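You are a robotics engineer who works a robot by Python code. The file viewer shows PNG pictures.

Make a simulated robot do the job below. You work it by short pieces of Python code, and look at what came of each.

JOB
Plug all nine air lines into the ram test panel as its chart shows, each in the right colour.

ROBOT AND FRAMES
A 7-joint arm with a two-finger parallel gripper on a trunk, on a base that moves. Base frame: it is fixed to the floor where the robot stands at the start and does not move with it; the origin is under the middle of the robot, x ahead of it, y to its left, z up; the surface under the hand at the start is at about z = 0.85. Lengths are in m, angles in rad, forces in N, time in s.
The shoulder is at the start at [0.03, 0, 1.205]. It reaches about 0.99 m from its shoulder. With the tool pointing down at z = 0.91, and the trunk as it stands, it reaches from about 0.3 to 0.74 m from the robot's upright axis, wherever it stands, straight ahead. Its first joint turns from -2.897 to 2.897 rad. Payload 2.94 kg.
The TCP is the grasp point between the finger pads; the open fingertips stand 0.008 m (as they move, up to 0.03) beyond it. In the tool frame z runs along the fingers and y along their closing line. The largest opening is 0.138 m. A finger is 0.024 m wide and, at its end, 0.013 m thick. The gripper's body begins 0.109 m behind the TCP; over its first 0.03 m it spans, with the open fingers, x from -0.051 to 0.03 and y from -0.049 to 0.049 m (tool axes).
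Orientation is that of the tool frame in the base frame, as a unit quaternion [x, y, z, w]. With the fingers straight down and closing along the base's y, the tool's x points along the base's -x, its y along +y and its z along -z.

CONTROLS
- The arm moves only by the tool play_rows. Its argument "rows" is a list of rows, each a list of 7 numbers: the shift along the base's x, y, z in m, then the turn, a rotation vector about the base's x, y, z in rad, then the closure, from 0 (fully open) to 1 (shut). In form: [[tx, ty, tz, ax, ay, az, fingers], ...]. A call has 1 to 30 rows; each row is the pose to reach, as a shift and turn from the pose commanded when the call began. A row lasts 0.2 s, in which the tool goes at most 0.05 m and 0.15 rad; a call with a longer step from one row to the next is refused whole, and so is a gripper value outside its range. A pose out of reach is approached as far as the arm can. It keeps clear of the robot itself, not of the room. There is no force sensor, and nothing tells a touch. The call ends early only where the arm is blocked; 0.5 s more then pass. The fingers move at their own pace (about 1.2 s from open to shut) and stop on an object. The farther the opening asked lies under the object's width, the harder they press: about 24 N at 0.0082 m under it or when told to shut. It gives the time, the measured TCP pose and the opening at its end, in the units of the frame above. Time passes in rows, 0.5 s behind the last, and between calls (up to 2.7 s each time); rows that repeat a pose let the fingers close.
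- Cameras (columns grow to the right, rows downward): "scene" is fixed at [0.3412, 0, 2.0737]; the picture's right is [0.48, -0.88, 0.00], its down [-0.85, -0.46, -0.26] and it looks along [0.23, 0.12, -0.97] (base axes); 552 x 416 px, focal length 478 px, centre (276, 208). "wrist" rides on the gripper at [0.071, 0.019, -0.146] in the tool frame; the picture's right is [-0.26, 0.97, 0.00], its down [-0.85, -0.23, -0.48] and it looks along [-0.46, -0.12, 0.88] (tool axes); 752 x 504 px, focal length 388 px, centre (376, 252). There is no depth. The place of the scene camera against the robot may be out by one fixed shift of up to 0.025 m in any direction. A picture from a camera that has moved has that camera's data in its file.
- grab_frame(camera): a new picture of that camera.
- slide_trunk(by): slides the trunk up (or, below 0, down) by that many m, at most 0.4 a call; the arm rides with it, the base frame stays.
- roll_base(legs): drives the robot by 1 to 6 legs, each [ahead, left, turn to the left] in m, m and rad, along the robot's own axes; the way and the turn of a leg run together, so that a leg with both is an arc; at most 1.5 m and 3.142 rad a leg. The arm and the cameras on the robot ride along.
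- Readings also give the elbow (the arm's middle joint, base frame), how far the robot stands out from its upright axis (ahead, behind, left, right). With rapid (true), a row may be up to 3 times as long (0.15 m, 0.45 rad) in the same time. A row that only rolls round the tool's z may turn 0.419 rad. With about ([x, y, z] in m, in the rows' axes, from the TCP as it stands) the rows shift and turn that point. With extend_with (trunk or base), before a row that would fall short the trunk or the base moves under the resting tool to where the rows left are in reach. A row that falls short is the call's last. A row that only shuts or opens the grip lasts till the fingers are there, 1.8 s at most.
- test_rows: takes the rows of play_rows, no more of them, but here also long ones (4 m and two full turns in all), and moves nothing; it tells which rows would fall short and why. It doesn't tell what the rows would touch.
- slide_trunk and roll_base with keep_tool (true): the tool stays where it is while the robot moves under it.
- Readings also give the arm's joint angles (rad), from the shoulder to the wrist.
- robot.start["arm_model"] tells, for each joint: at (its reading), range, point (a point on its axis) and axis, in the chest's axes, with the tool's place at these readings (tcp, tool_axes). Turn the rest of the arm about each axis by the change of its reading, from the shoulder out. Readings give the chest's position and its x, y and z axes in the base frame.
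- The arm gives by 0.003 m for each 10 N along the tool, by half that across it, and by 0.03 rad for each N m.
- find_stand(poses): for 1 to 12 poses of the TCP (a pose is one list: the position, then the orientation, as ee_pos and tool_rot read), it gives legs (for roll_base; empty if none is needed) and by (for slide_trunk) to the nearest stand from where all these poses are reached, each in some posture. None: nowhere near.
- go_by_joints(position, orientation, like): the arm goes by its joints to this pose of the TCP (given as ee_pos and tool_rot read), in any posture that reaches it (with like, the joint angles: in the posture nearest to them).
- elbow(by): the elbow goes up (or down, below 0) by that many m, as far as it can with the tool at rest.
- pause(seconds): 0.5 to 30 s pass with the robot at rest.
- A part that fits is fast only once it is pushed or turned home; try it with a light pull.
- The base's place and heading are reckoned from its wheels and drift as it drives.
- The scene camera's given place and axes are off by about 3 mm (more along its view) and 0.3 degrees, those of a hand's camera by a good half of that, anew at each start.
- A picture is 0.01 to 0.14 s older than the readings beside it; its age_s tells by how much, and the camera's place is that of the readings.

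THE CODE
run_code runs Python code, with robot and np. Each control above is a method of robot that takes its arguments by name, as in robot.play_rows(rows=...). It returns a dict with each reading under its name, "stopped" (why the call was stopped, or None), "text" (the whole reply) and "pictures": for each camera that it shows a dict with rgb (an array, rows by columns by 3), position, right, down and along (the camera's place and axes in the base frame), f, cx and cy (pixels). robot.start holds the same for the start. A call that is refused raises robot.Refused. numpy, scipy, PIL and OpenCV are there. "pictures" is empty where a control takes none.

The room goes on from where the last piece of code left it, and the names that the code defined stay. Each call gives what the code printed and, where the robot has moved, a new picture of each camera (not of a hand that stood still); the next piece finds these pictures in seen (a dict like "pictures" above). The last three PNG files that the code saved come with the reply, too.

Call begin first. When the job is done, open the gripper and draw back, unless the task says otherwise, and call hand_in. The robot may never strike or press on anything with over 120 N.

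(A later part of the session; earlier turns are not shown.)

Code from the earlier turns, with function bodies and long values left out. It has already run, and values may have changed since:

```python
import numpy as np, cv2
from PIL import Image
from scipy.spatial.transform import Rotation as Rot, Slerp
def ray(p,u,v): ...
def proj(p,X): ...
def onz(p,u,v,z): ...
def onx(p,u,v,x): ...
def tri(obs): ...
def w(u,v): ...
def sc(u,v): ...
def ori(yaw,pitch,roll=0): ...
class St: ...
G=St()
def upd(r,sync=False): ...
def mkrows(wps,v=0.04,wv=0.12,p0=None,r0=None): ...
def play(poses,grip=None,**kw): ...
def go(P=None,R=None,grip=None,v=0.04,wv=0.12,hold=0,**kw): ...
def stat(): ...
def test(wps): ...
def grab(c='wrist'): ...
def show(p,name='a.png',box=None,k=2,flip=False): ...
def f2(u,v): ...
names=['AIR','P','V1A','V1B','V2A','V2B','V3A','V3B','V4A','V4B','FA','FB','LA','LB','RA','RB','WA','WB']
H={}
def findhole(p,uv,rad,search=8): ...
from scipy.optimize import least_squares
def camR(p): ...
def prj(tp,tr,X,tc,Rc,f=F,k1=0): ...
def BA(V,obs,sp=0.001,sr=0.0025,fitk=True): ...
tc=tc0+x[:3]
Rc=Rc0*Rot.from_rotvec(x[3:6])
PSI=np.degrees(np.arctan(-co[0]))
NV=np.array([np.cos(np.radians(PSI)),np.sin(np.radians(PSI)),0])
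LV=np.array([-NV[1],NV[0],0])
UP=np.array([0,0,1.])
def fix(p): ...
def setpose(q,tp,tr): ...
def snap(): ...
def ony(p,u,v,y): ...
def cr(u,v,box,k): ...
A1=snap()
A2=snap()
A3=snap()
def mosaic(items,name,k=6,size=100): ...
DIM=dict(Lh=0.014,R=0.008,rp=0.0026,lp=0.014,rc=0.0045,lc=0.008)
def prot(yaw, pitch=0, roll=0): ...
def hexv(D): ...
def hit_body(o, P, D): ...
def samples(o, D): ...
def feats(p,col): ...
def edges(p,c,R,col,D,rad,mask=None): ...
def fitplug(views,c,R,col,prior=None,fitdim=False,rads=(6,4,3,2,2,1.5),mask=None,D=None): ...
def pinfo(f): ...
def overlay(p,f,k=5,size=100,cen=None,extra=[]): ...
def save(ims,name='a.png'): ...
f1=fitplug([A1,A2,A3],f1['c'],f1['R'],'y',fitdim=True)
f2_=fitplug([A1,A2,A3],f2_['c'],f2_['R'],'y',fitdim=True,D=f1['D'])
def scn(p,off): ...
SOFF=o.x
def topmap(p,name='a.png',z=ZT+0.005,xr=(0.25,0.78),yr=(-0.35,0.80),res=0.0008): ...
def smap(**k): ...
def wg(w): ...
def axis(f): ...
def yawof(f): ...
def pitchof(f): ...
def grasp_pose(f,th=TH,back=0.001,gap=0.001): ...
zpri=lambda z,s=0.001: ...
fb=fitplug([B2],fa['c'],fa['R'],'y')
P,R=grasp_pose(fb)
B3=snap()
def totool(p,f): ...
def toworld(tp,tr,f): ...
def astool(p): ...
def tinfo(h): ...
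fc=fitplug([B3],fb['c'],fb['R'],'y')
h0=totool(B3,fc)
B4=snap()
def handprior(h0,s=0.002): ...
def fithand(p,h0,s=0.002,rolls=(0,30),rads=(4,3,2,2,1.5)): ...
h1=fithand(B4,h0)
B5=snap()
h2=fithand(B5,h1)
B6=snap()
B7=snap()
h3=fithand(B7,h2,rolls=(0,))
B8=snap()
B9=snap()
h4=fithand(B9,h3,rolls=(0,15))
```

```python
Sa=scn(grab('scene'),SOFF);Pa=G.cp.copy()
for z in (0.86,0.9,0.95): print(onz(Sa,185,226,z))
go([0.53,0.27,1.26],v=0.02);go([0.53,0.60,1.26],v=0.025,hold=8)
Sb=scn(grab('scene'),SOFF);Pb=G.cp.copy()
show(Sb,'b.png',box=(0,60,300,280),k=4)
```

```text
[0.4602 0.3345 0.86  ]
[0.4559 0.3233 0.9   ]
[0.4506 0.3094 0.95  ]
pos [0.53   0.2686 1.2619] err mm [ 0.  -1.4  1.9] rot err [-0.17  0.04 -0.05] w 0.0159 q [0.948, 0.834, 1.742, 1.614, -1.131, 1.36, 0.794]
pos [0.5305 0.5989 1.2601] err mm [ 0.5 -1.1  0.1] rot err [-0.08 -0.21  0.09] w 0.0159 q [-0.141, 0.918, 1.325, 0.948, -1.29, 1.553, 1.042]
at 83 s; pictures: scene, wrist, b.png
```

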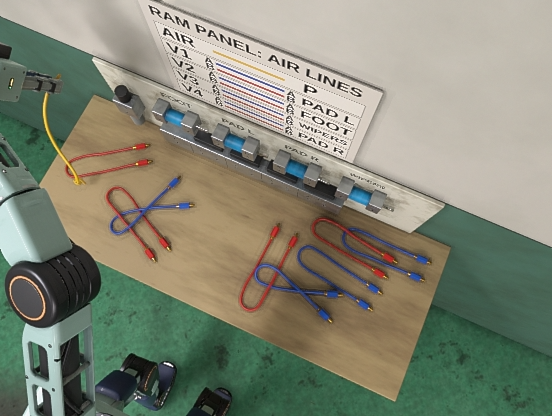

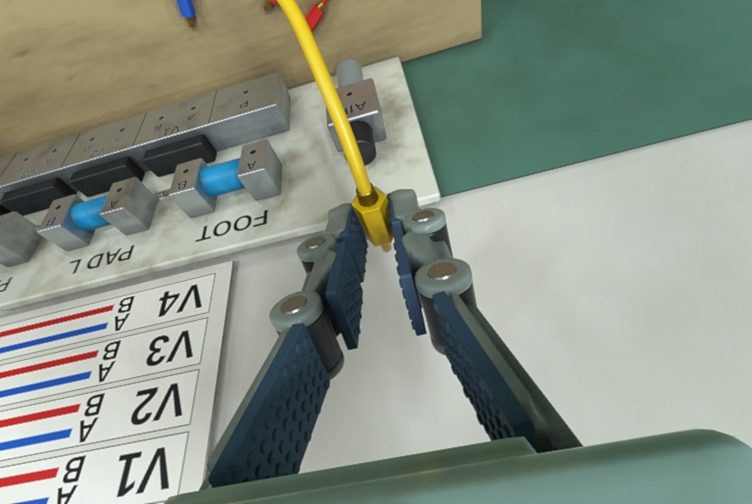

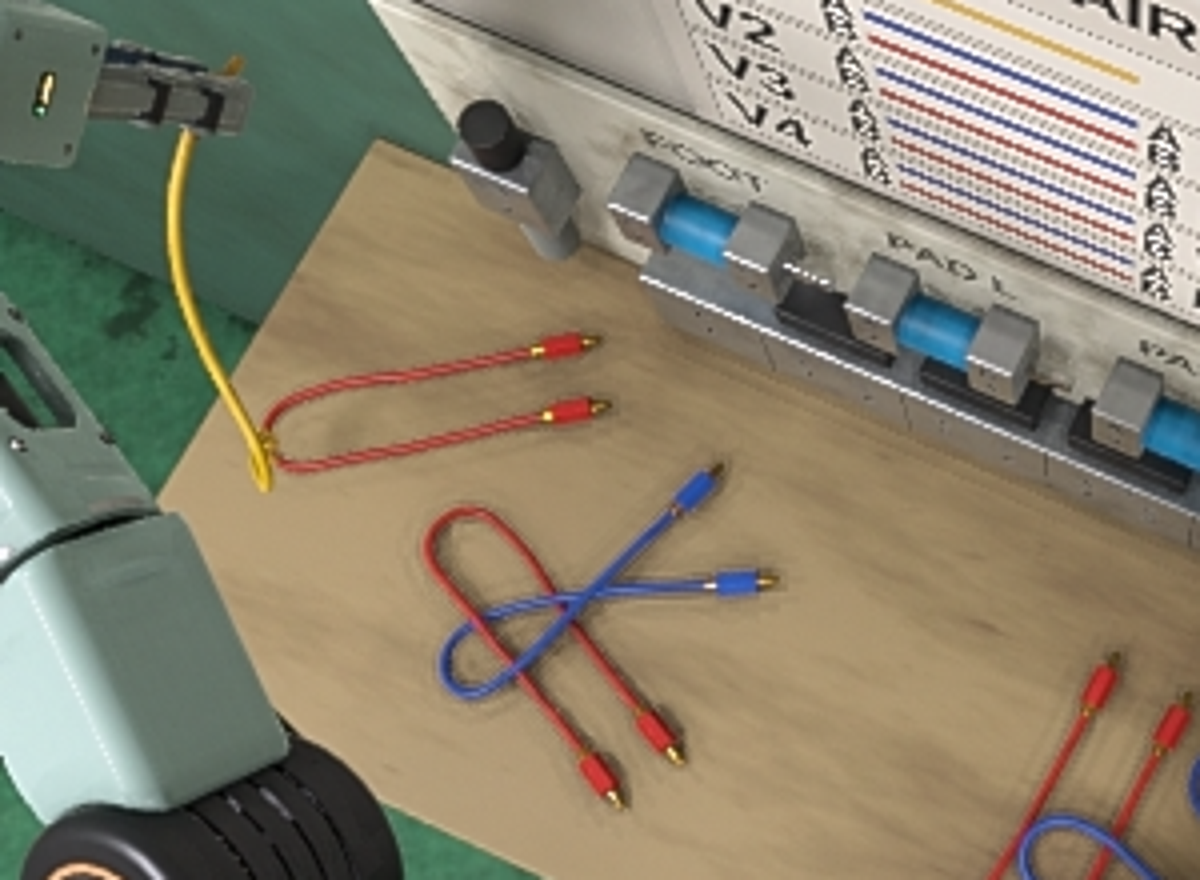

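```python
ims=[]
for i in range(4):
    r=robot.pause(seconds=2.3);upd(r)
    Sb=scn(grab('scene'),SOFF);ims.append(cv2.resize(Sb['rgb'][70:210,20:130],None,fx=3.5,fy=3.5,interpolation=cv2.INTER_CUBIC))
save(ims)
```

```text
at 96 s; pictures: scene, wrist, a.png
```

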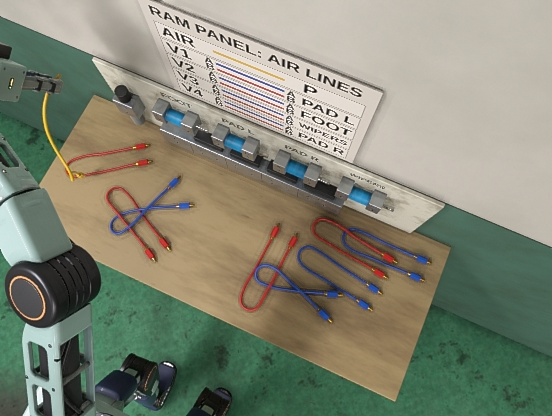

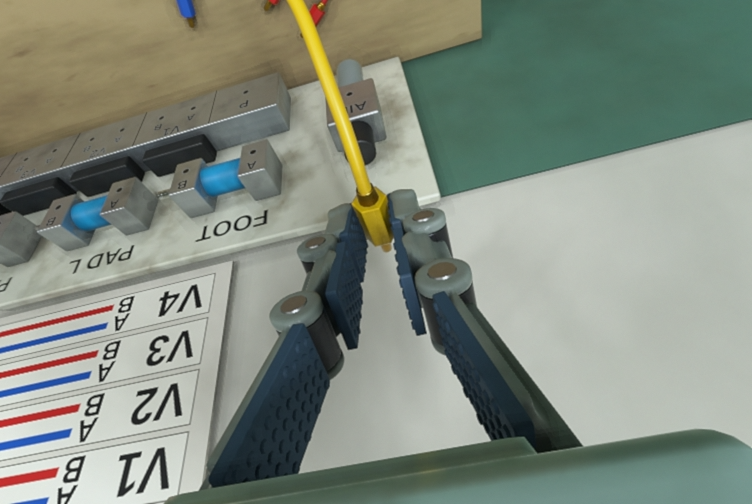

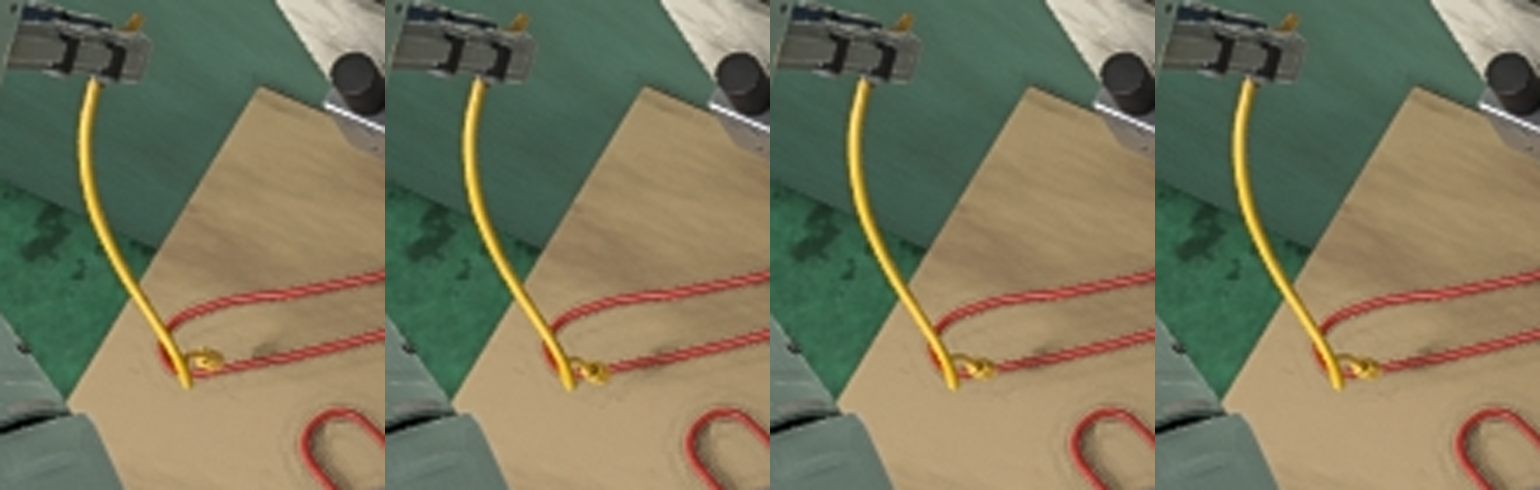

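```python
Sc=dict(Sb);Sc['position']=Sb['position']-(Pb-Pa)
print(tri([(Sa,185,226),(Sc,80,175)])[0]-Pa)
def smooth(P,R=None,T=2.0,hold=0,grip=None):
    P=np.array(P,float);R=G.cr if R is None else R;d=(R*G.cr.inv()).as_rotvec()
    n=int(max(T/0.2,np.linalg.norm(P-G.cp)*1.6/0.048,np.linalg.norm(d)*1.6/0.145))+1
    ss=(1-np.cos(np.pi*np.arange(1,n+1)/n))/2
    ps=[(G.cp+(P-G.cp)*t,Rot.from_rotvec(d*t)*G.cr) for t in ss];ps+=[ps[-1]]*hold
    r=play(ps,grip);stat();return r
smooth([0.585,0.635,1.30],ori(4,60),T=4,hold=8)
robot.pause(seconds=3)
Sd=scn(grab('scene'),SOFF);Pd=G.cp.copy();W=snap()
show(Sd,'b.png',box=(0,20,240,240),k=4)
```

```text
[-0.0563  0.0826 -0.4516]
pos [0.5857 0.6339 1.3001] err mm [ 0.7 -1.1  0.1] rot err [-0.07 -0.16 -0.21] w 0.0159 q [-0.148, 0.801, 1.127, 1.286, -1.761, 1.213, 1.478]
at 105 s; pictures: scene, wrist, b.png
```

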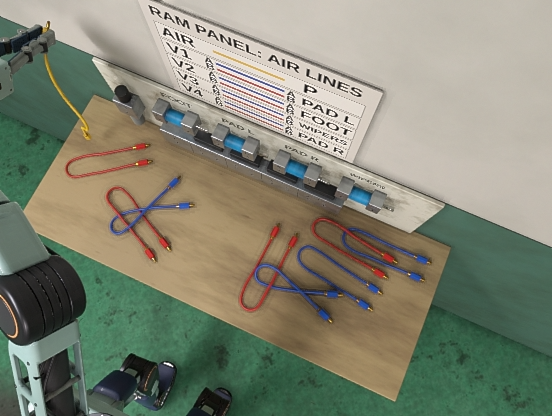

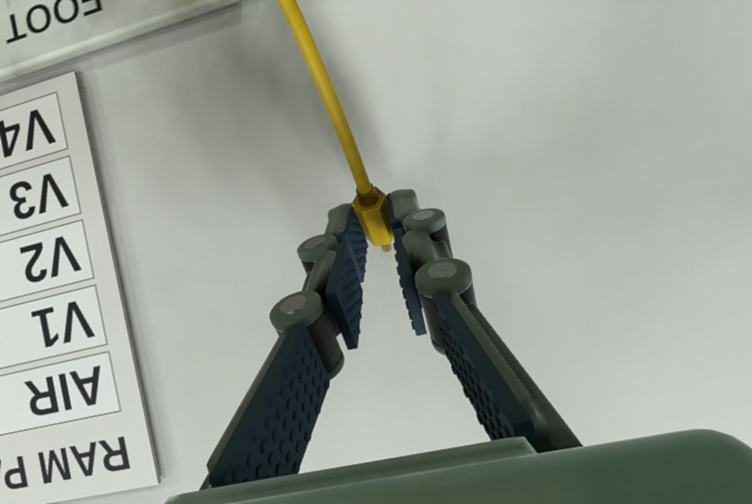

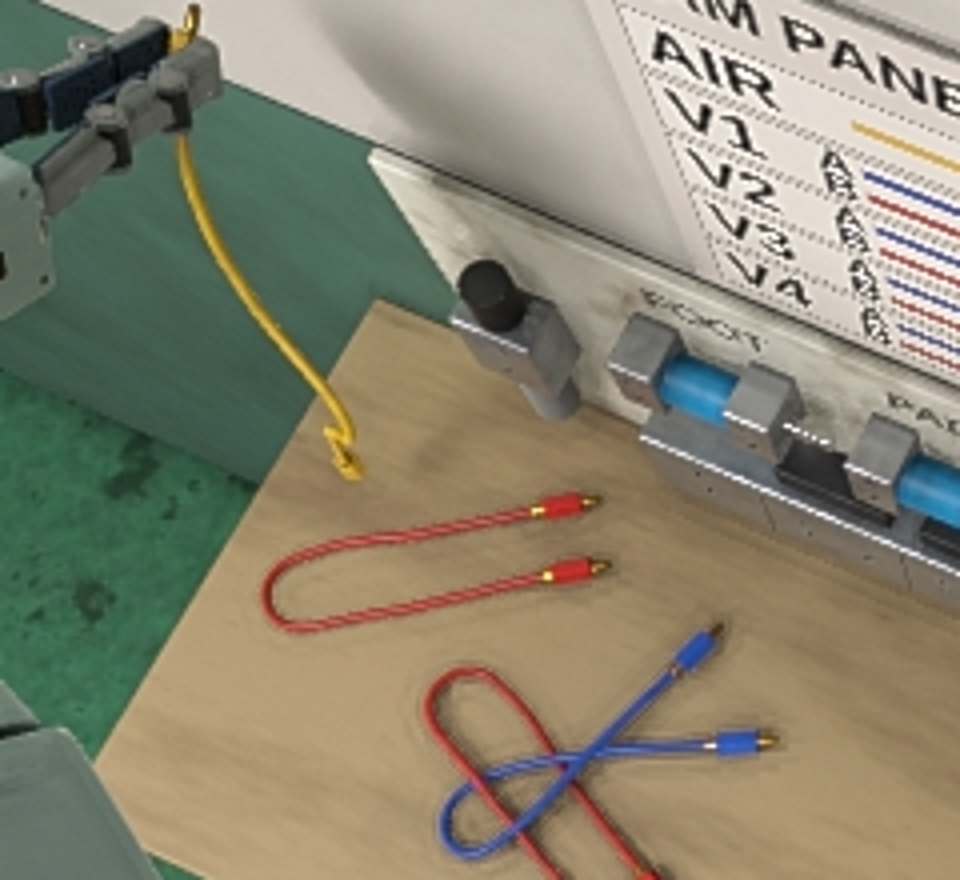

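```python
ims=[]
def sc_crop(box,k=2.5):
    x0,y0,x1,y1=box;return cv2.resize(grab('scene')['rgb'][y0:y1,x0:x1],None,fx=k,fy=k,interpolation=cv2.INTER_CUBIC)
bx=(10,40,190,250)
smooth([0.58,0.625,1.25],T=1.5);ims.append(sc_crop(bx))
smooth([0.51,0.59,1.15],ori(4,45),T=2.5);ims.append(sc_crop(bx))
smooth([0.51,0.52,1.03],ori(4,25),T=2.5,hold=2);ims.append(sc_crop(bx))
save(ims)
```

```text
pos [0.5798 0.6251 1.2493] err mm [-0.2  0.1 -0.7] rot err [-0.02 -0.22 -0.05] w 0.0159 q [-0.108, 0.82, 1.107, 1.424, -1.833, 1.187, 1.618]
pos [0.5096 0.5909 1.1503] err mm [-0.4  0.9  0.3] rot err [-0.24  0.03 -0.13] w 0.0159 q [0.014, 0.831, 1.187, 1.653, -1.653, 1.19, 1.67]
pos [0.5112 0.5198 1.0305] err mm [ 1.2 -0.2  0.5] rot err [ 0.17 -0.2   0.03] w 0.0159 q [0.19, 1.014, 1.199, 1.656, -1.475, 1.114, 1.45]
at 113 s; pictures: scene, wrist, a.png
```

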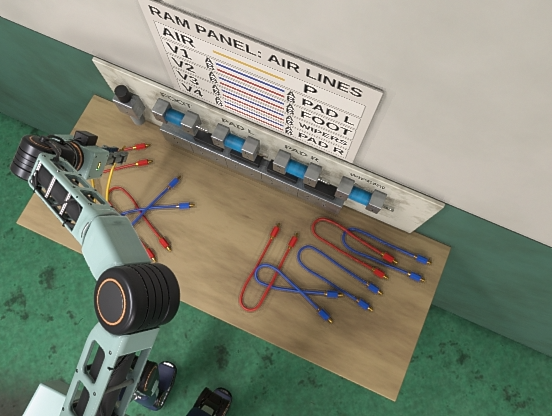

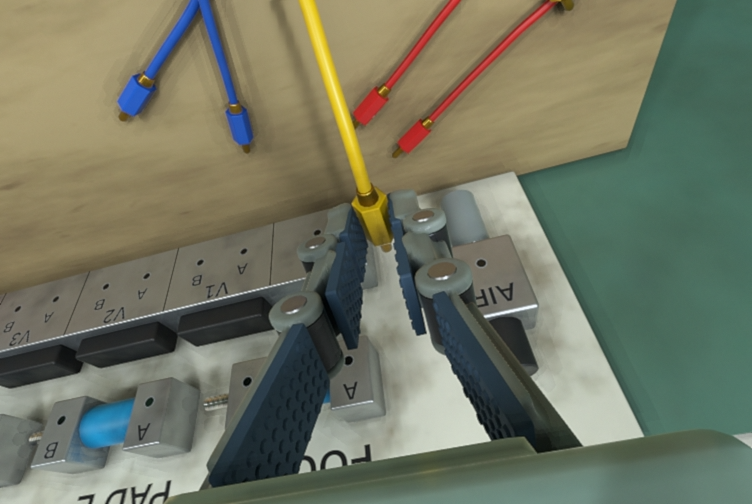

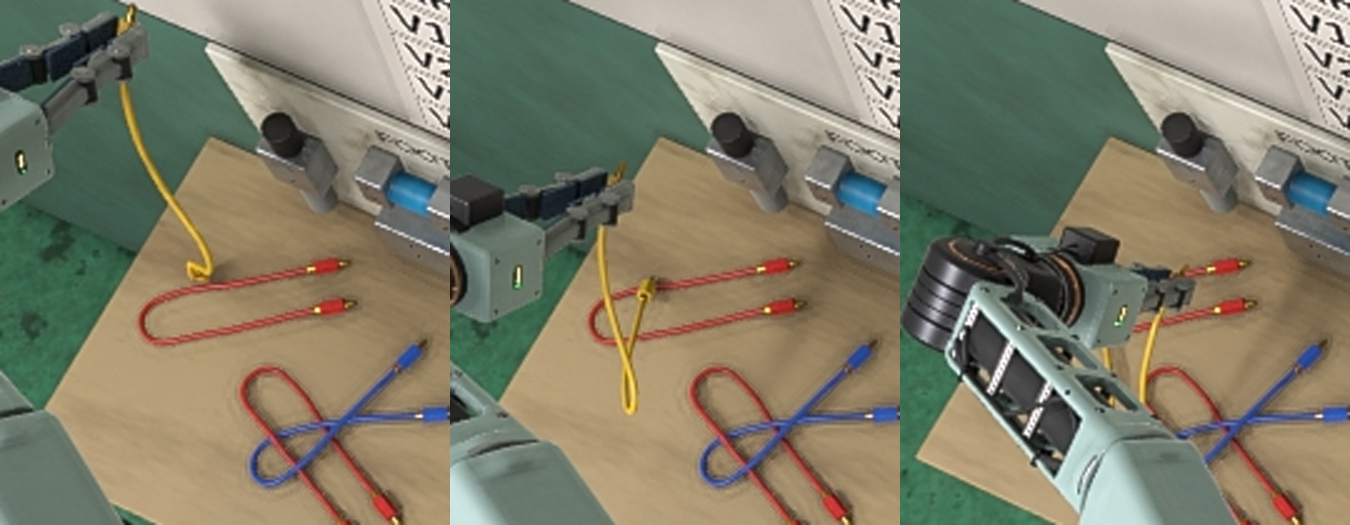

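```python
USED=set()
def locate(p,verbose=True,search=7,skip=()):
    q=dict(p);tp0,tr0=p['tp'],p['tr'];ob=[]
    for n in names:
        if n in USED or n in skip: continue
        z=(H[n]-p['position'])@p['along']
        if z<0.05: continue
        uv=proj(p,H[n]);h=findhole(p,uv,0.0031*p['f']/z,search=search)
        if h is not None and 0.0021<h[1]*z/p['f']<0.0040: ob.append((n,h[0]))
    if not ob: print('no holes');q['nh']=0;return q
    Xs=np.array([H[n] for n,_ in ob]);U=np.array([u for _,u in ob])
    def res(x): return np.r_[(prj(tp0+x[:3],Rot.from_rotvec(x[3:])*tr0,Xs,tc,Rc)-U).ravel()/0.2,x[:3]/0.001,x[3:]/0.002]
    o=least_squares(res,np.zeros(6),loss='soft_l1',f_scale=2,x_scale=0.001)
    if verbose: print('holes',[n for n,_ in ob],'corr mm',(o.x[:3]*1000).round(1),'res px',np.abs(o.fun[:-6]).max().round(1)*0.2)
    q['nh']=len(ob);return setpose(q,tp0+o.x[:3],Rot.from_rotvec(o.x[3:])*tr0)
def pan(v): return np.array([v@NV,v@LV,v@UP])
def tipof(h): return h['c']+0.027*axis(h)
def ins_pose(h,port,d):
    a=axis(h);tilt=np.degrees(np.arctan2(a[2],-a[0]))
    R=ori(PSI,tilt);b=R.apply(a);R=Rot.from_euler('z',PSI-np.degrees(np.arctan2(b[1],b[0])),degrees=True)*R
    return H[port]+d*NV-R.apply(tipof(h)),R
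def measure(h,port,skip=()):
    p=locate(snap(),skip=skip);wv=toworld(p['tp'],p['tr'],h);e=pan(tipof(wv)-H[port])
    print(f'{port}: tip depth,left,up mm',(e*1000).round(1),'yaw',round(yawof(wv)-PSI,1),'pitch',round(pitchof(wv),1))
    return p,wv,e
hh=h2
P,R=ins_pose(hh,'P',-0.06);smooth(P+[0,0,0.02],R,T=2)
P,R=ins_pose(hh,'P',-0.02);smooth(P,R,T=1,hold=3)
p,wv,e=measure(hh,'P')
hx=fithand(p,hh,s=0.0005,rolls=(0,),rads=(2,1.5));print(tinfo(hx))
save([overlay(p,wv,k=6,size=110,extra=[H['P']])])
```

```text
pos [0.5398 0.4501 0.9498] err mm [ 0.2 -1.5  0.3] rot err [-0.08 -0.11  0.2 ] w 0.0159 q [0.305, 1.103, 1.084, 1.737, -1.646, 0.962, 1.484]
pos [0.5796 0.4518 0.9302] err mm [ 0.1 -2.8  0.7] rot err [ 0.06 -0.21  0.12] w 0.0159 q [0.258, 1.173, 1.04, 1.59, -1.641, 0.932, 1.396]
holes ['AIR', 'P', 'V1A', 'V1B', 'V2A', 'V2B'] corr mm [-0.8 -1.   0.3] res px 0.7400000000000001
P: tip depth,left,up mm [-21.1  -0.9   0.8] yaw 0.1 pitch 0.4
tool c [ 0.2051 -0.4783 29.0968] tilt 25.0 side 0.0 tip [-24.2577  -0.4683  40.5237] n 53 inl 46 med 0.18
at 118 s; pictures: scene, wrist, a.png
```

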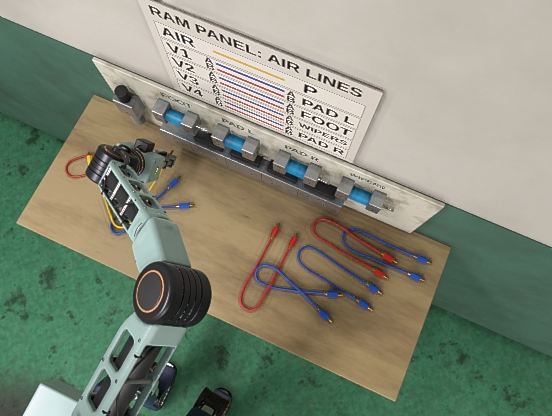

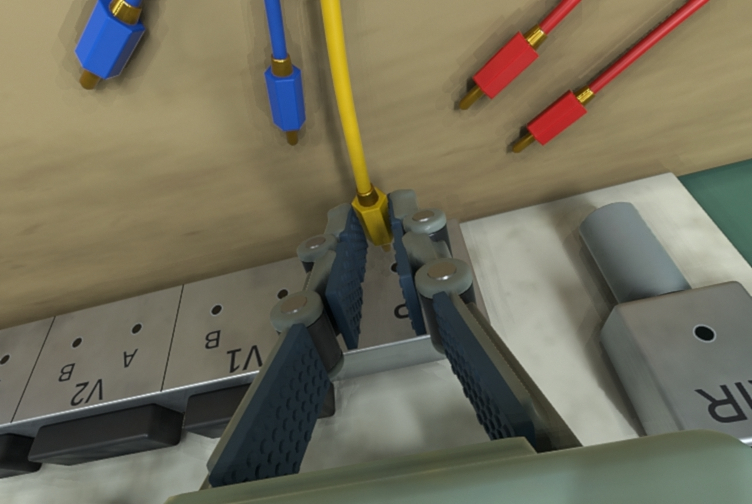

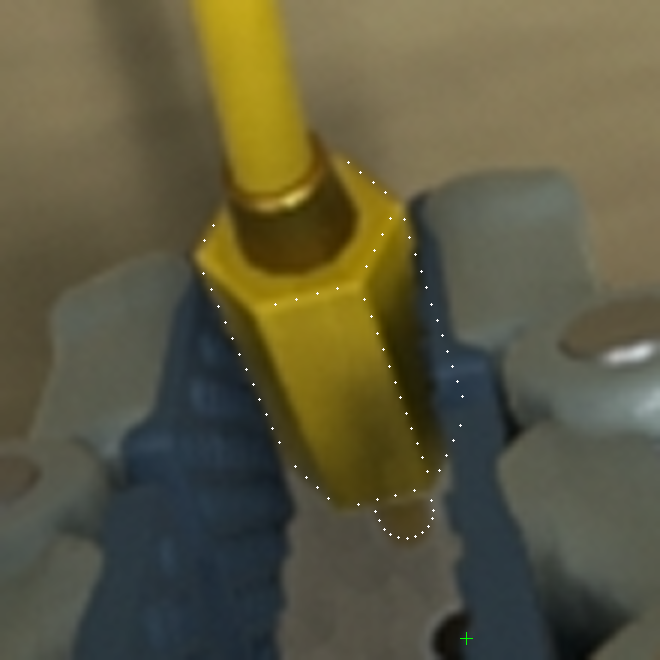

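```python
def nudge(e,d,v=0.005,hold=2):
    dv=(d-e[0])*NV-e[1]*LV-e[2]*UP
    ps=mkrows([(G.cp+dv,G.cr)],v);return play(ps+[ps[-1]]*hold)
p,wv,e=measure(hh,'P',skip=('P',))
nudge(e,-0.003)
p1,wv1,e=measure(hh,'P',skip=('P',))
if np.abs(e[1:]).max()>0.0005:
    nudge(e,-0.003);p1,wv1,e=measure(hh,'P',skip=('P',))
nudge(e,0.006,v=0.002)
p2,wv2,e=measure(hh,'P',skip=('P',));stat()
save([overlay(p1,wv1,extra=[H['P']]),overlay(p2,wv2,extra=[H['P']])])
```

```text
holes ['AIR', 'V1A', 'V1B', 'V2A', 'V2B'] corr mm [-0.7 -0.7  0.3] res px 0.24
P: tip depth,left,up mm [-21.   -0.8   0.9] yaw 0.1 pitch 0.3
holes ['AIR', 'V1A', 'V1B', 'V2A', 'V2B'] corr mm [-1.1 -1.  -0.9] res px 0.04000000000000001
P: tip depth,left,up mm [-2.3  0.1 -0.3] yaw 0.1 pitch 0.3
holes ['V1A', 'V1B', 'V2A', 'V2B'] corr mm [-1.6 -1.   0.3] res px 0.04000000000000001
P: tip depth,left,up mm [ 4.1 -0.1 -0.3] yaw 0.0 pitch -0.0
pos [0.6036 0.4559 0.9294] err mm [-2.  -1.3  0.5] rot err [-0.06  0.    0.09] w 0.0159 q [0.234, 1.218, 1.047, 1.477, -1.609, 0.946, 1.304]
at 121 s; pictures: scene, wrist, a.png
```

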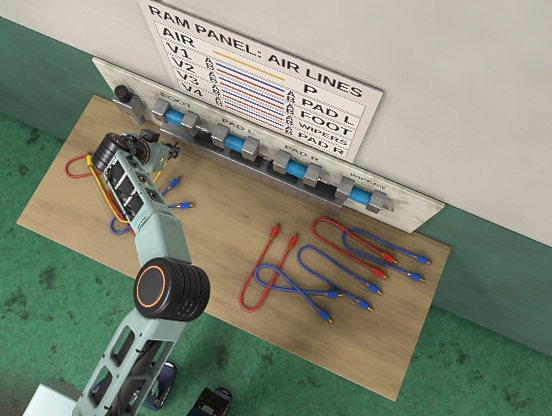

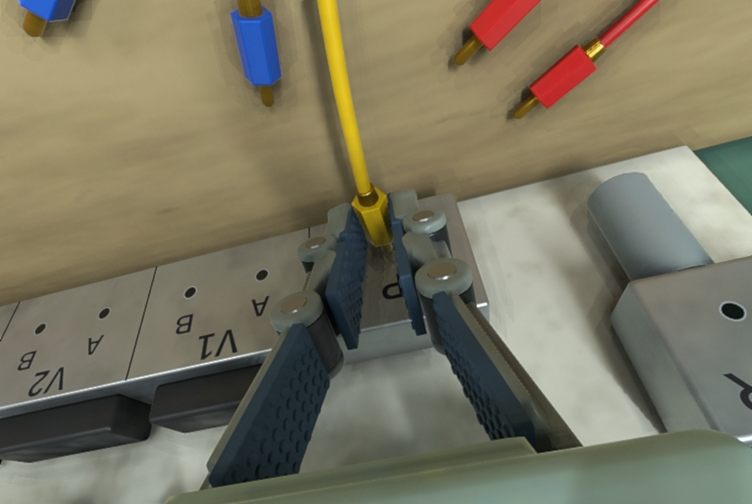

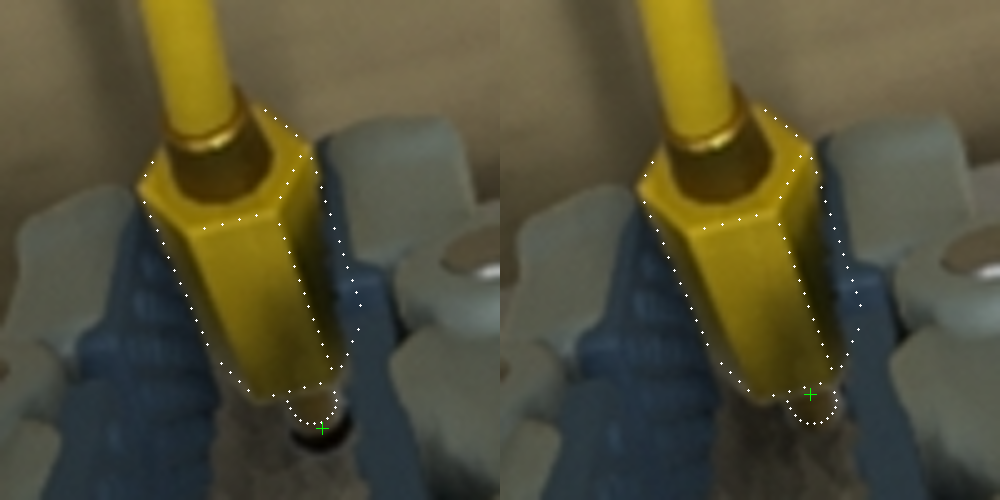

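```python
ims=[]
for i in range(3):
    play(mkrows([(G.cp+0.004*NV,G.cr)],0.002)+[(G.cp+0.004*NV,G.cr)]*2)
    p2,wv2,e=measure(hh,'P',skip=('P',));stat()
    ims.append(overlay(p2,wv2,extra=[H['P']]))
save(ims)
```

```text
holes ['V1A', 'V1B', 'V2A', 'V2B'] corr mm [-0.  -0.4  1. ] res px 0.04000000000000001
P: tip depth,left,up mm [ 4.2  0.1 -0.7] yaw -0.0 pitch -0.4
pos [0.6038 0.4562 0.9293] err mm [-5.8 -1.3  0.4] rot err [-0.16  0.25 -0.05] w 0.0159 q [0.23, 1.222, 1.047, 1.464, -1.599, 0.951, 1.292]
holes ['V1A', 'V1B', 'V2A', 'V2B'] corr mm [-0.5 -0.2  0.7] res px 0.04000000000000001
P: tip depth,left,up mm [11.4 -0.2 -2.7] yaw 0.1 pitch -0.2
pos [0.6114 0.4564 0.9277] err mm [-2.2 -1.4 -1.2] rot err [-0.18  0.25  0.07] w 0.0159 q [0.225, 1.23, 1.045, 1.442, -1.597, 0.946, 1.274]
holes ['V1A', 'V1B', 'V2A', 'V2B'] corr mm [-0.9 -0.1 -0.7] res px 0.04000000000000001
P: tip depth,left,up mm [13.  -0.3 -2.9] yaw -0.0 pitch -0.6
pos [0.614  0.456  0.9281] err mm [-3.6 -2.1 -0.8] rot err [-0.16  0.47 -0.04] w 0.0159 q [0.222, 1.236, 1.045, 1.422, -1.583, 0.951, 1.257]
at 124 s; pictures: scene, wrist, a.png
```

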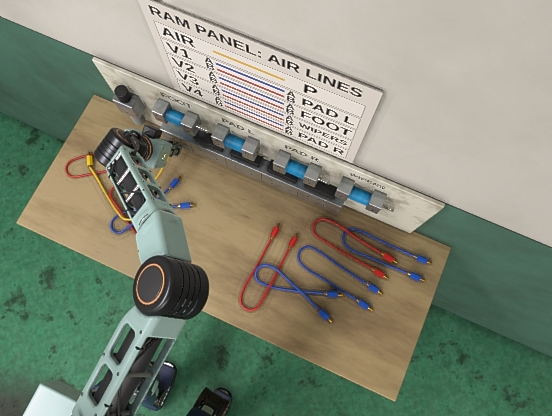

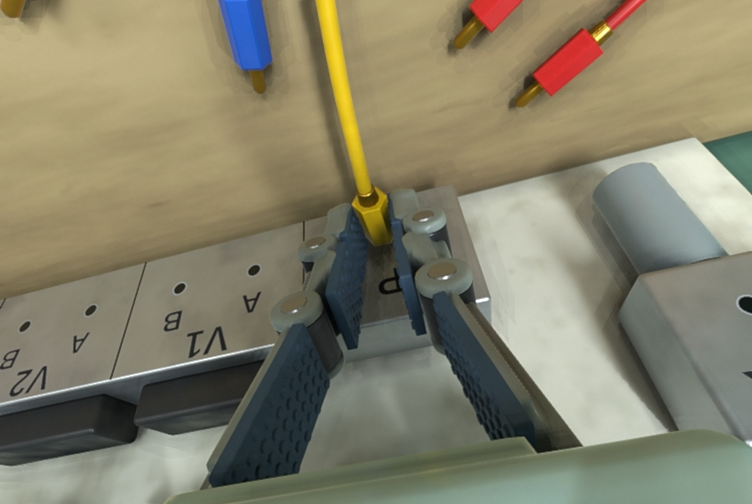

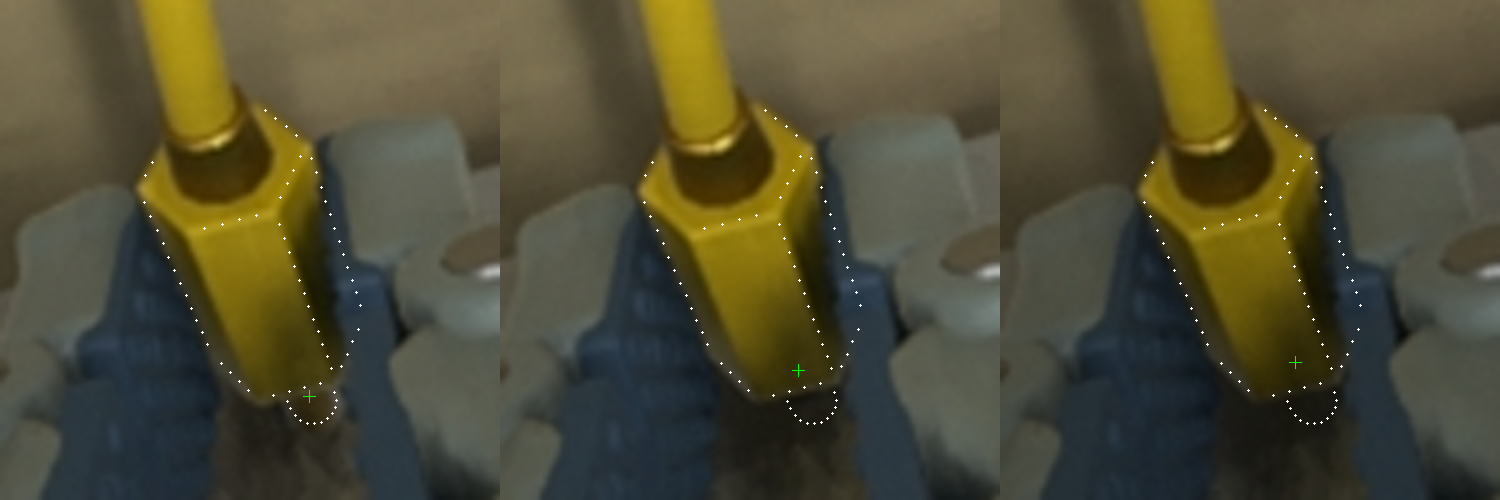

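```python
def shift(dn=0,dl=0,du=0,v=0.002,hold=2):
    P=G.cp+dn*NV+dl*LV+du*UP
    return play(mkrows([(P,G.cr)],v)+[(P,G.cr)]*hold)
ims=[]
shift(du=-0.002);p2,wv2,e=measure(hh,'P',skip=('P',));stat();ims.append(overlay(p2,wv2,extra=[H['P']]))
shift(dn=0.002);p2,wv2,e=measure(hh,'P',skip=('P',));stat();ims.append(overlay(p2,wv2,extra=[H['P']]))
shift(dn=-0.005);p2,wv2,e=measure(hh,'P',skip=('P',));stat();ims.append(overlay(p2,wv2,extra=[H['P']]))
save(ims)
```

```text
holes ['V1A', 'V1B', 'V2A', 'V2B'] corr mm [-0.6 -0.3  0.2] res px 0.06
P: tip depth,left,up mm [13.1 -0.2 -2.8] yaw -0.0 pitch -0.3
pos [0.614 0.456 0.928] err mm [-3.6 -2.1  1.1] rot err [-0.18  0.25  0.07] w 0.0159 q [0.222, 1.234, 1.044, 1.428, -1.59, 0.946, 1.264]
holes ['V1A', 'V1B', 'V2A', 'V2B'] corr mm [-1.1 -0.5 -0.1] res px 0.06
P: tip depth,left,up mm [13.9 -0.2 -2.8] yaw -0.1 pitch -0.5
pos [0.6146 0.4566 0.9267] err mm [-4.9 -1.7 -0.2] rot err [-0.16  0.47 -0.04] w 0.0159 q [0.216, 1.237, 1.042, 1.417, -1.585, 0.951, 1.257]
holes ['V1A', 'V1B', 'V2A', 'V2B'] corr mm [-0.1  0.2  0.7] res px 0.06
P: tip depth,left,up mm [13.7 -0.1 -2.6] yaw 0.2 pitch 0.0
pos [0.6144 0.4563 0.9264] err mm [-0.2 -1.6 -0.5] rot err [ 0.05 -0.1   0.12] w 0.0159 q [0.223, 1.23, 1.038, 1.436, -1.599, 0.937, 1.274]
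at 127 s; pictures: scene, wrist, a.png
```

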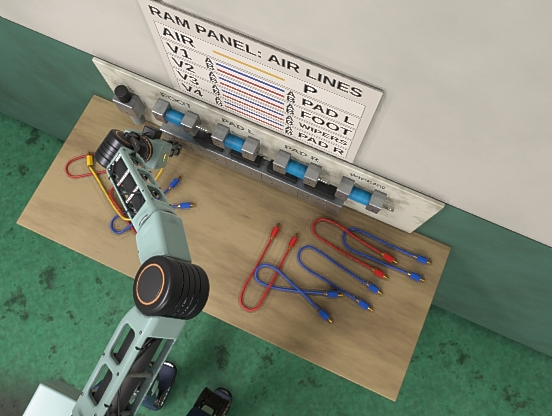

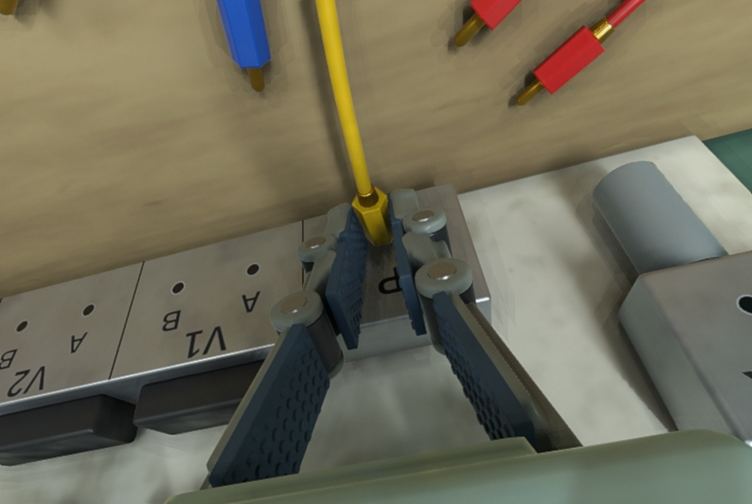

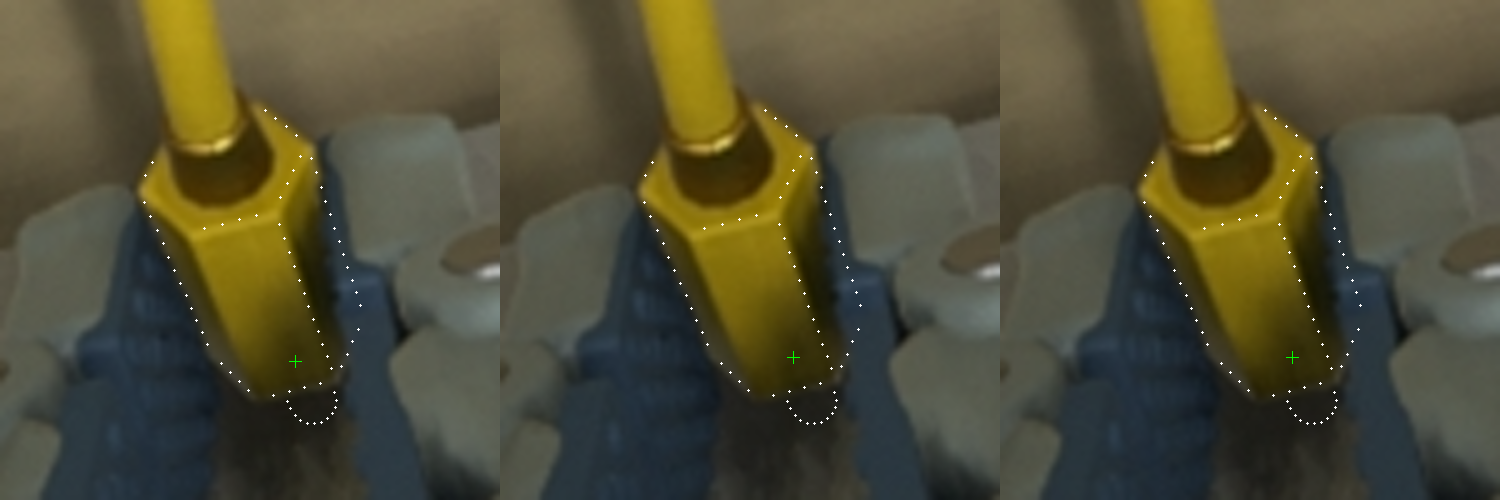

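```python
shift(dn=-0.003);p2,wv2,e=measure(hh,'P',skip=('P',));stat()
shift(dn=0.003);p3,wv3,e=measure(hh,'P',skip=('P',));stat()
go(grip=wg(0.030),hold=3)
C0=locate(snap(),skip=('P',))
go(G.cp+G.cr.apply([0,0,-0.04]),v=0.015,hold=1);C1=locate(snap(),skip=('P',))
USED.add('P')
go([0.57,0.47,1.0],ori(4,10),hold=2);C2=locate(snap())
go([0.575,0.45,0.98],ori(55,20),hold=2);C3=locate(snap())
go([0.56,0.47,0.98],ori(-35,20),hold=2);C4=locate(snap())
fP=fitplug([C1,C2,C3,C4],H['P']-0.015*NV,wv3['R'],'y',fitdim=False);print(pinfo(fP),pan(tipof(fP)-H['P'])*1000,fP['off'])
fP=fitplug([C1,C2,C3,C4],fP['c'],fP['R'],'y',fitdim=True);print(pinfo(fP),pan(tipof(fP)-H['P'])*1000,fP['D'],fP['off'])
save([overlay(p,fP,k=4,extra=[H['P']]) for p in(C1,C2,C3,C4)])
```

```text
holes ['V1A', 'V1B', 'V2A'] corr mm [-1.6 -0.7 -0.3] res px 0.06
P: tip depth,left,up mm [13.9 -0.2 -2.8] yaw 0.1 pitch 0.4
pos [0.6143 0.4563 0.9262] err mm [ 2.7 -1.4 -0.7] rot err [ 0.09 -0.35  0.01] w 0.0159 q [0.225, 1.225, 1.035, 1.447, -1.607, 0.932, 1.288]
holes ['V1A', 'V1B', 'V2A'] corr mm [-1.4 -1.3 -0. ] res px 0.08000000000000002
P: tip depth,left,up mm [13.8 -0.1 -2.6] yaw 0.0 pitch 0.0
pos [0.6144 0.4564 0.9265] err mm [-0.2 -1.5 -0.4] rot err [-0.09  0.    0.21] w 0.0159 q [0.22, 1.229, 1.037, 1.435, -1.595, 0.939, 1.276]
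pos [0.6153 0.4565 0.9276] err mm [ 0.7 -1.4  0.7] rot err [-0.09  0.    0.21] w 0.0298 q [0.222, 1.229, 1.037, 1.431, -1.592, 0.939, 1.269]
holes ['V1A', 'V1B', 'V2A', 'V2B'] corr mm [-0.5  0.1  0.1] res px 0.04000000000000001
pos [0.5968 0.4568 0.9637] err mm [-0.4  0.1  0.7] rot err [-0.03 -0.22 -0.02] w 0.0298 q [0.257, 1.152, 1.086, 1.513, -1.559, 0.977, 1.29]
holes ['AIR', 'V1A', 'V1B', 'V2A', 'V2B', 'FA', 'LA'] corr mm [ 0.1 -0.7 -0.3] res px 0.1
pos [0.5709 0.4707 1.0006] err mm [0.9 0.7 0.6] rot err [-0.12  0.13 -0.1 ] w 0.0298 q [0.195, 1.197, 1.204, 1.253, -1.241, 1.271, 0.983]
holes ['AIR', 'V1B', 'FA', 'LA'] corr mm [-1.   0.9  0. ] res px 0.08000000000000002
pos [0.5741 0.4493 0.9793] err mm [-0.9 -0.7 -0.7] rot err [ 0.06 -0.51  0.25] w 0.0298 q [0.466, 1.321, 1.358, 1.461, -1.323, 1.04, 0.063]
holes ['V1A', 'V1B', 'FA', 'FB'] corr mm [-1.  -1.1 -0.5] res px 0.13999999999999999
pos [0.5602 0.4699 0.9808] err mm [ 0.2 -0.1  0.8] rot err [-0.32  0.05 -0.04] w 0.0298 q [0.058, 1.157, 1.056, 1.306, -1.365, 1.312, 1.831]
holes ['AIR', 'V1A', 'FB'] corr mm [-1.1  0.3  0. ] res px 0.1
c [0.6245 0.4575 0.8992] yaw 4.1 pitch 0.5 roll -1 n 153 inl 146 med 0.17 [12.9327  0.1242 -3.9552] [-0.1936  1.0386 -0.617  -0.0664  0.6342 -0.0908  0.1601 -0.2897]
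c [0.6213 0.4575 0.9035] yaw 3.4 pitch -1.2 roll -1 n 164 inl 161 med 0.12 [ 9.6479 -0.0244 -0.5127] {'Lh': np.float64(0.013206457421607174), 'R': np.float64(0.007742029939571514), 'rp': np.float64(0.0009785116376468603), 'lp': np.float64(0.016058790254904327), 'rc': 0.0045, 'lc': 0.008} [ 0.0336  0.199   0.0759  0.1301 -0.2     0.1637 -0.3202 -0.4882]
at 138 s; pictures: scene, wrist, a.png
```

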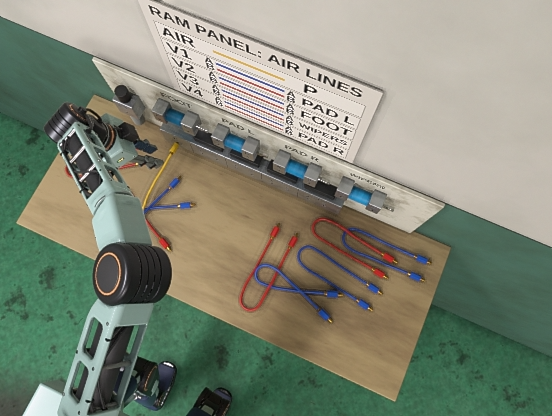

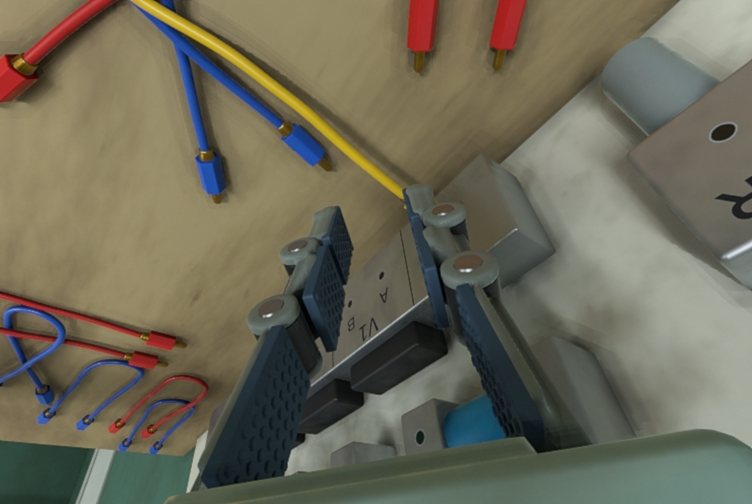

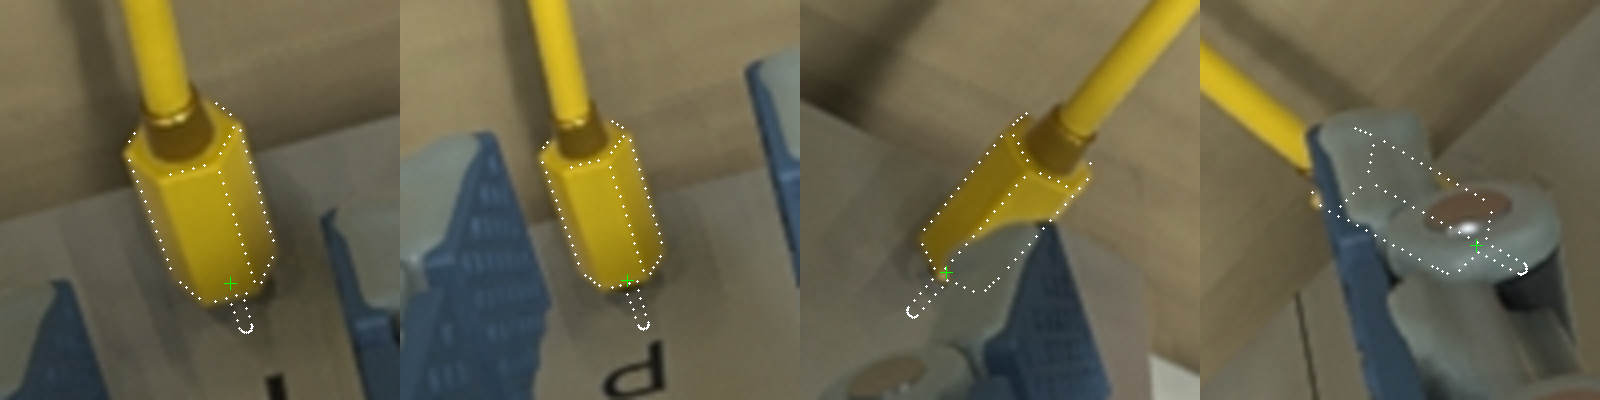

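```python
go([0.56,0.40,1.0],ori(40,25))
test([([0.585,0.36,0.95],ori(90,25))])
go([0.575,0.37,0.96],ori(90,25),hold=2);C5=locate(snap())
go([0.585,0.43,0.97],ori(90,15),hold=2);C6=locate(snap())
D2=dict(DIM,R=0.00775)
fP=fitplug([C1,C2,C5,C6],fP['c'],fP['R'],'y',fitdim=True,D=D2);print(pinfo(fP),pan(fP['c']-H['P'])*1000,fP['D'],fP['off'])
save([overlay(p,fP,k=8,size=80,extra=[H['P']]) for p in(C5,C6)])
# recalibrate the dimensions from hole-referenced views
As=[locate(q,skip=('P',),verbose=False) for q in (A1,A2,A3)]
for f in (f1,f2_):
    g=fitplug(As,f['c'],f['R'],'y',fitdim=True,D=D2);print(pinfo(g),{k:round(v*1000,2) for k,v in g['D'].items()},g['off'])
```

```text
pos [0.5601 0.3995 0.9999] err mm [ 0.1 -0.5 -0.1] rot err [ 0.1  -0.29  0.  ] w 0.0298 q [0.639, 1.175, 1.314, 1.724, -1.396, 0.869, 0.449]
every row is in reach
pos [0.5732 0.3688 0.9601] err mm [-1.8 -1.2  0.1] rot err [0.32 0.16 0.04] w 0.0298 q [0.63, 1.492, 1.475, 1.318, -1.131, 1.206, -0.888]
holes ['V1A', 'V1B', 'V2A', 'LA'] corr mm [-1.9  0.1  0.4] res px 0.06
pos [0.5829 0.4285 0.9734] err mm [-2.1 -1.5  3.4] rot err [-0.22  0.01 -0.08] w 0.0298 q [0.375, 1.405, 1.41, 1.152, -1.175, 1.306, -0.77]
holes ['FB'] corr mm [-0.5 -0.1 -0.8] res px 0.0
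c [0.6218 0.4576 0.9029] yaw 3.6 pitch -0.1 roll -1 n 168 inl 165 med 0.14 [-16.7599   0.4814  -0.4669] {'Lh': np.float64(0.013000134537438836), 'R': np.float64(0.007758010132956447), 'rp': np.float64(0.0023585683323289262), 'lp': np.float64(0.013424333188526896), 'rc': 0.0045, 'lc': 0.008} [-0.1944  0.2247 -0.2075 -0.0321 -0.1081 -0.5075 -0.0811  0.739 ]
c [0.5439 0.2497 0.8586] yaw -22.0 pitch 0.9 roll 2 n 243 inl 242 med 0.09 {'Lh': np.float64(12.89), 'R': np.float64(7.79), 'rp': np.float64(2.46), 'lp': np.float64(13.66), 'rc': 4.5, 'lc': 8.0} [-0.0269  0.2768 -0.0777  0.2449 -0.4139  0.0714]
c [0.5263 0.205  0.8588] yaw -21.7 pitch -0.5 roll 2 n 240 inl 240 med 0.09 {'Lh': np.float64(12.82), 'R': np.float64(7.85), 'rp': np.float64(2.52), 'lp': np.float64(14.01), 'rc': 4.5, 'lc': 8.0} [ 0.2011 -0.0286  0.0266  0.07    0.0637  0.0629]
at 143 s; pictures: scene, wrist, a.png
```

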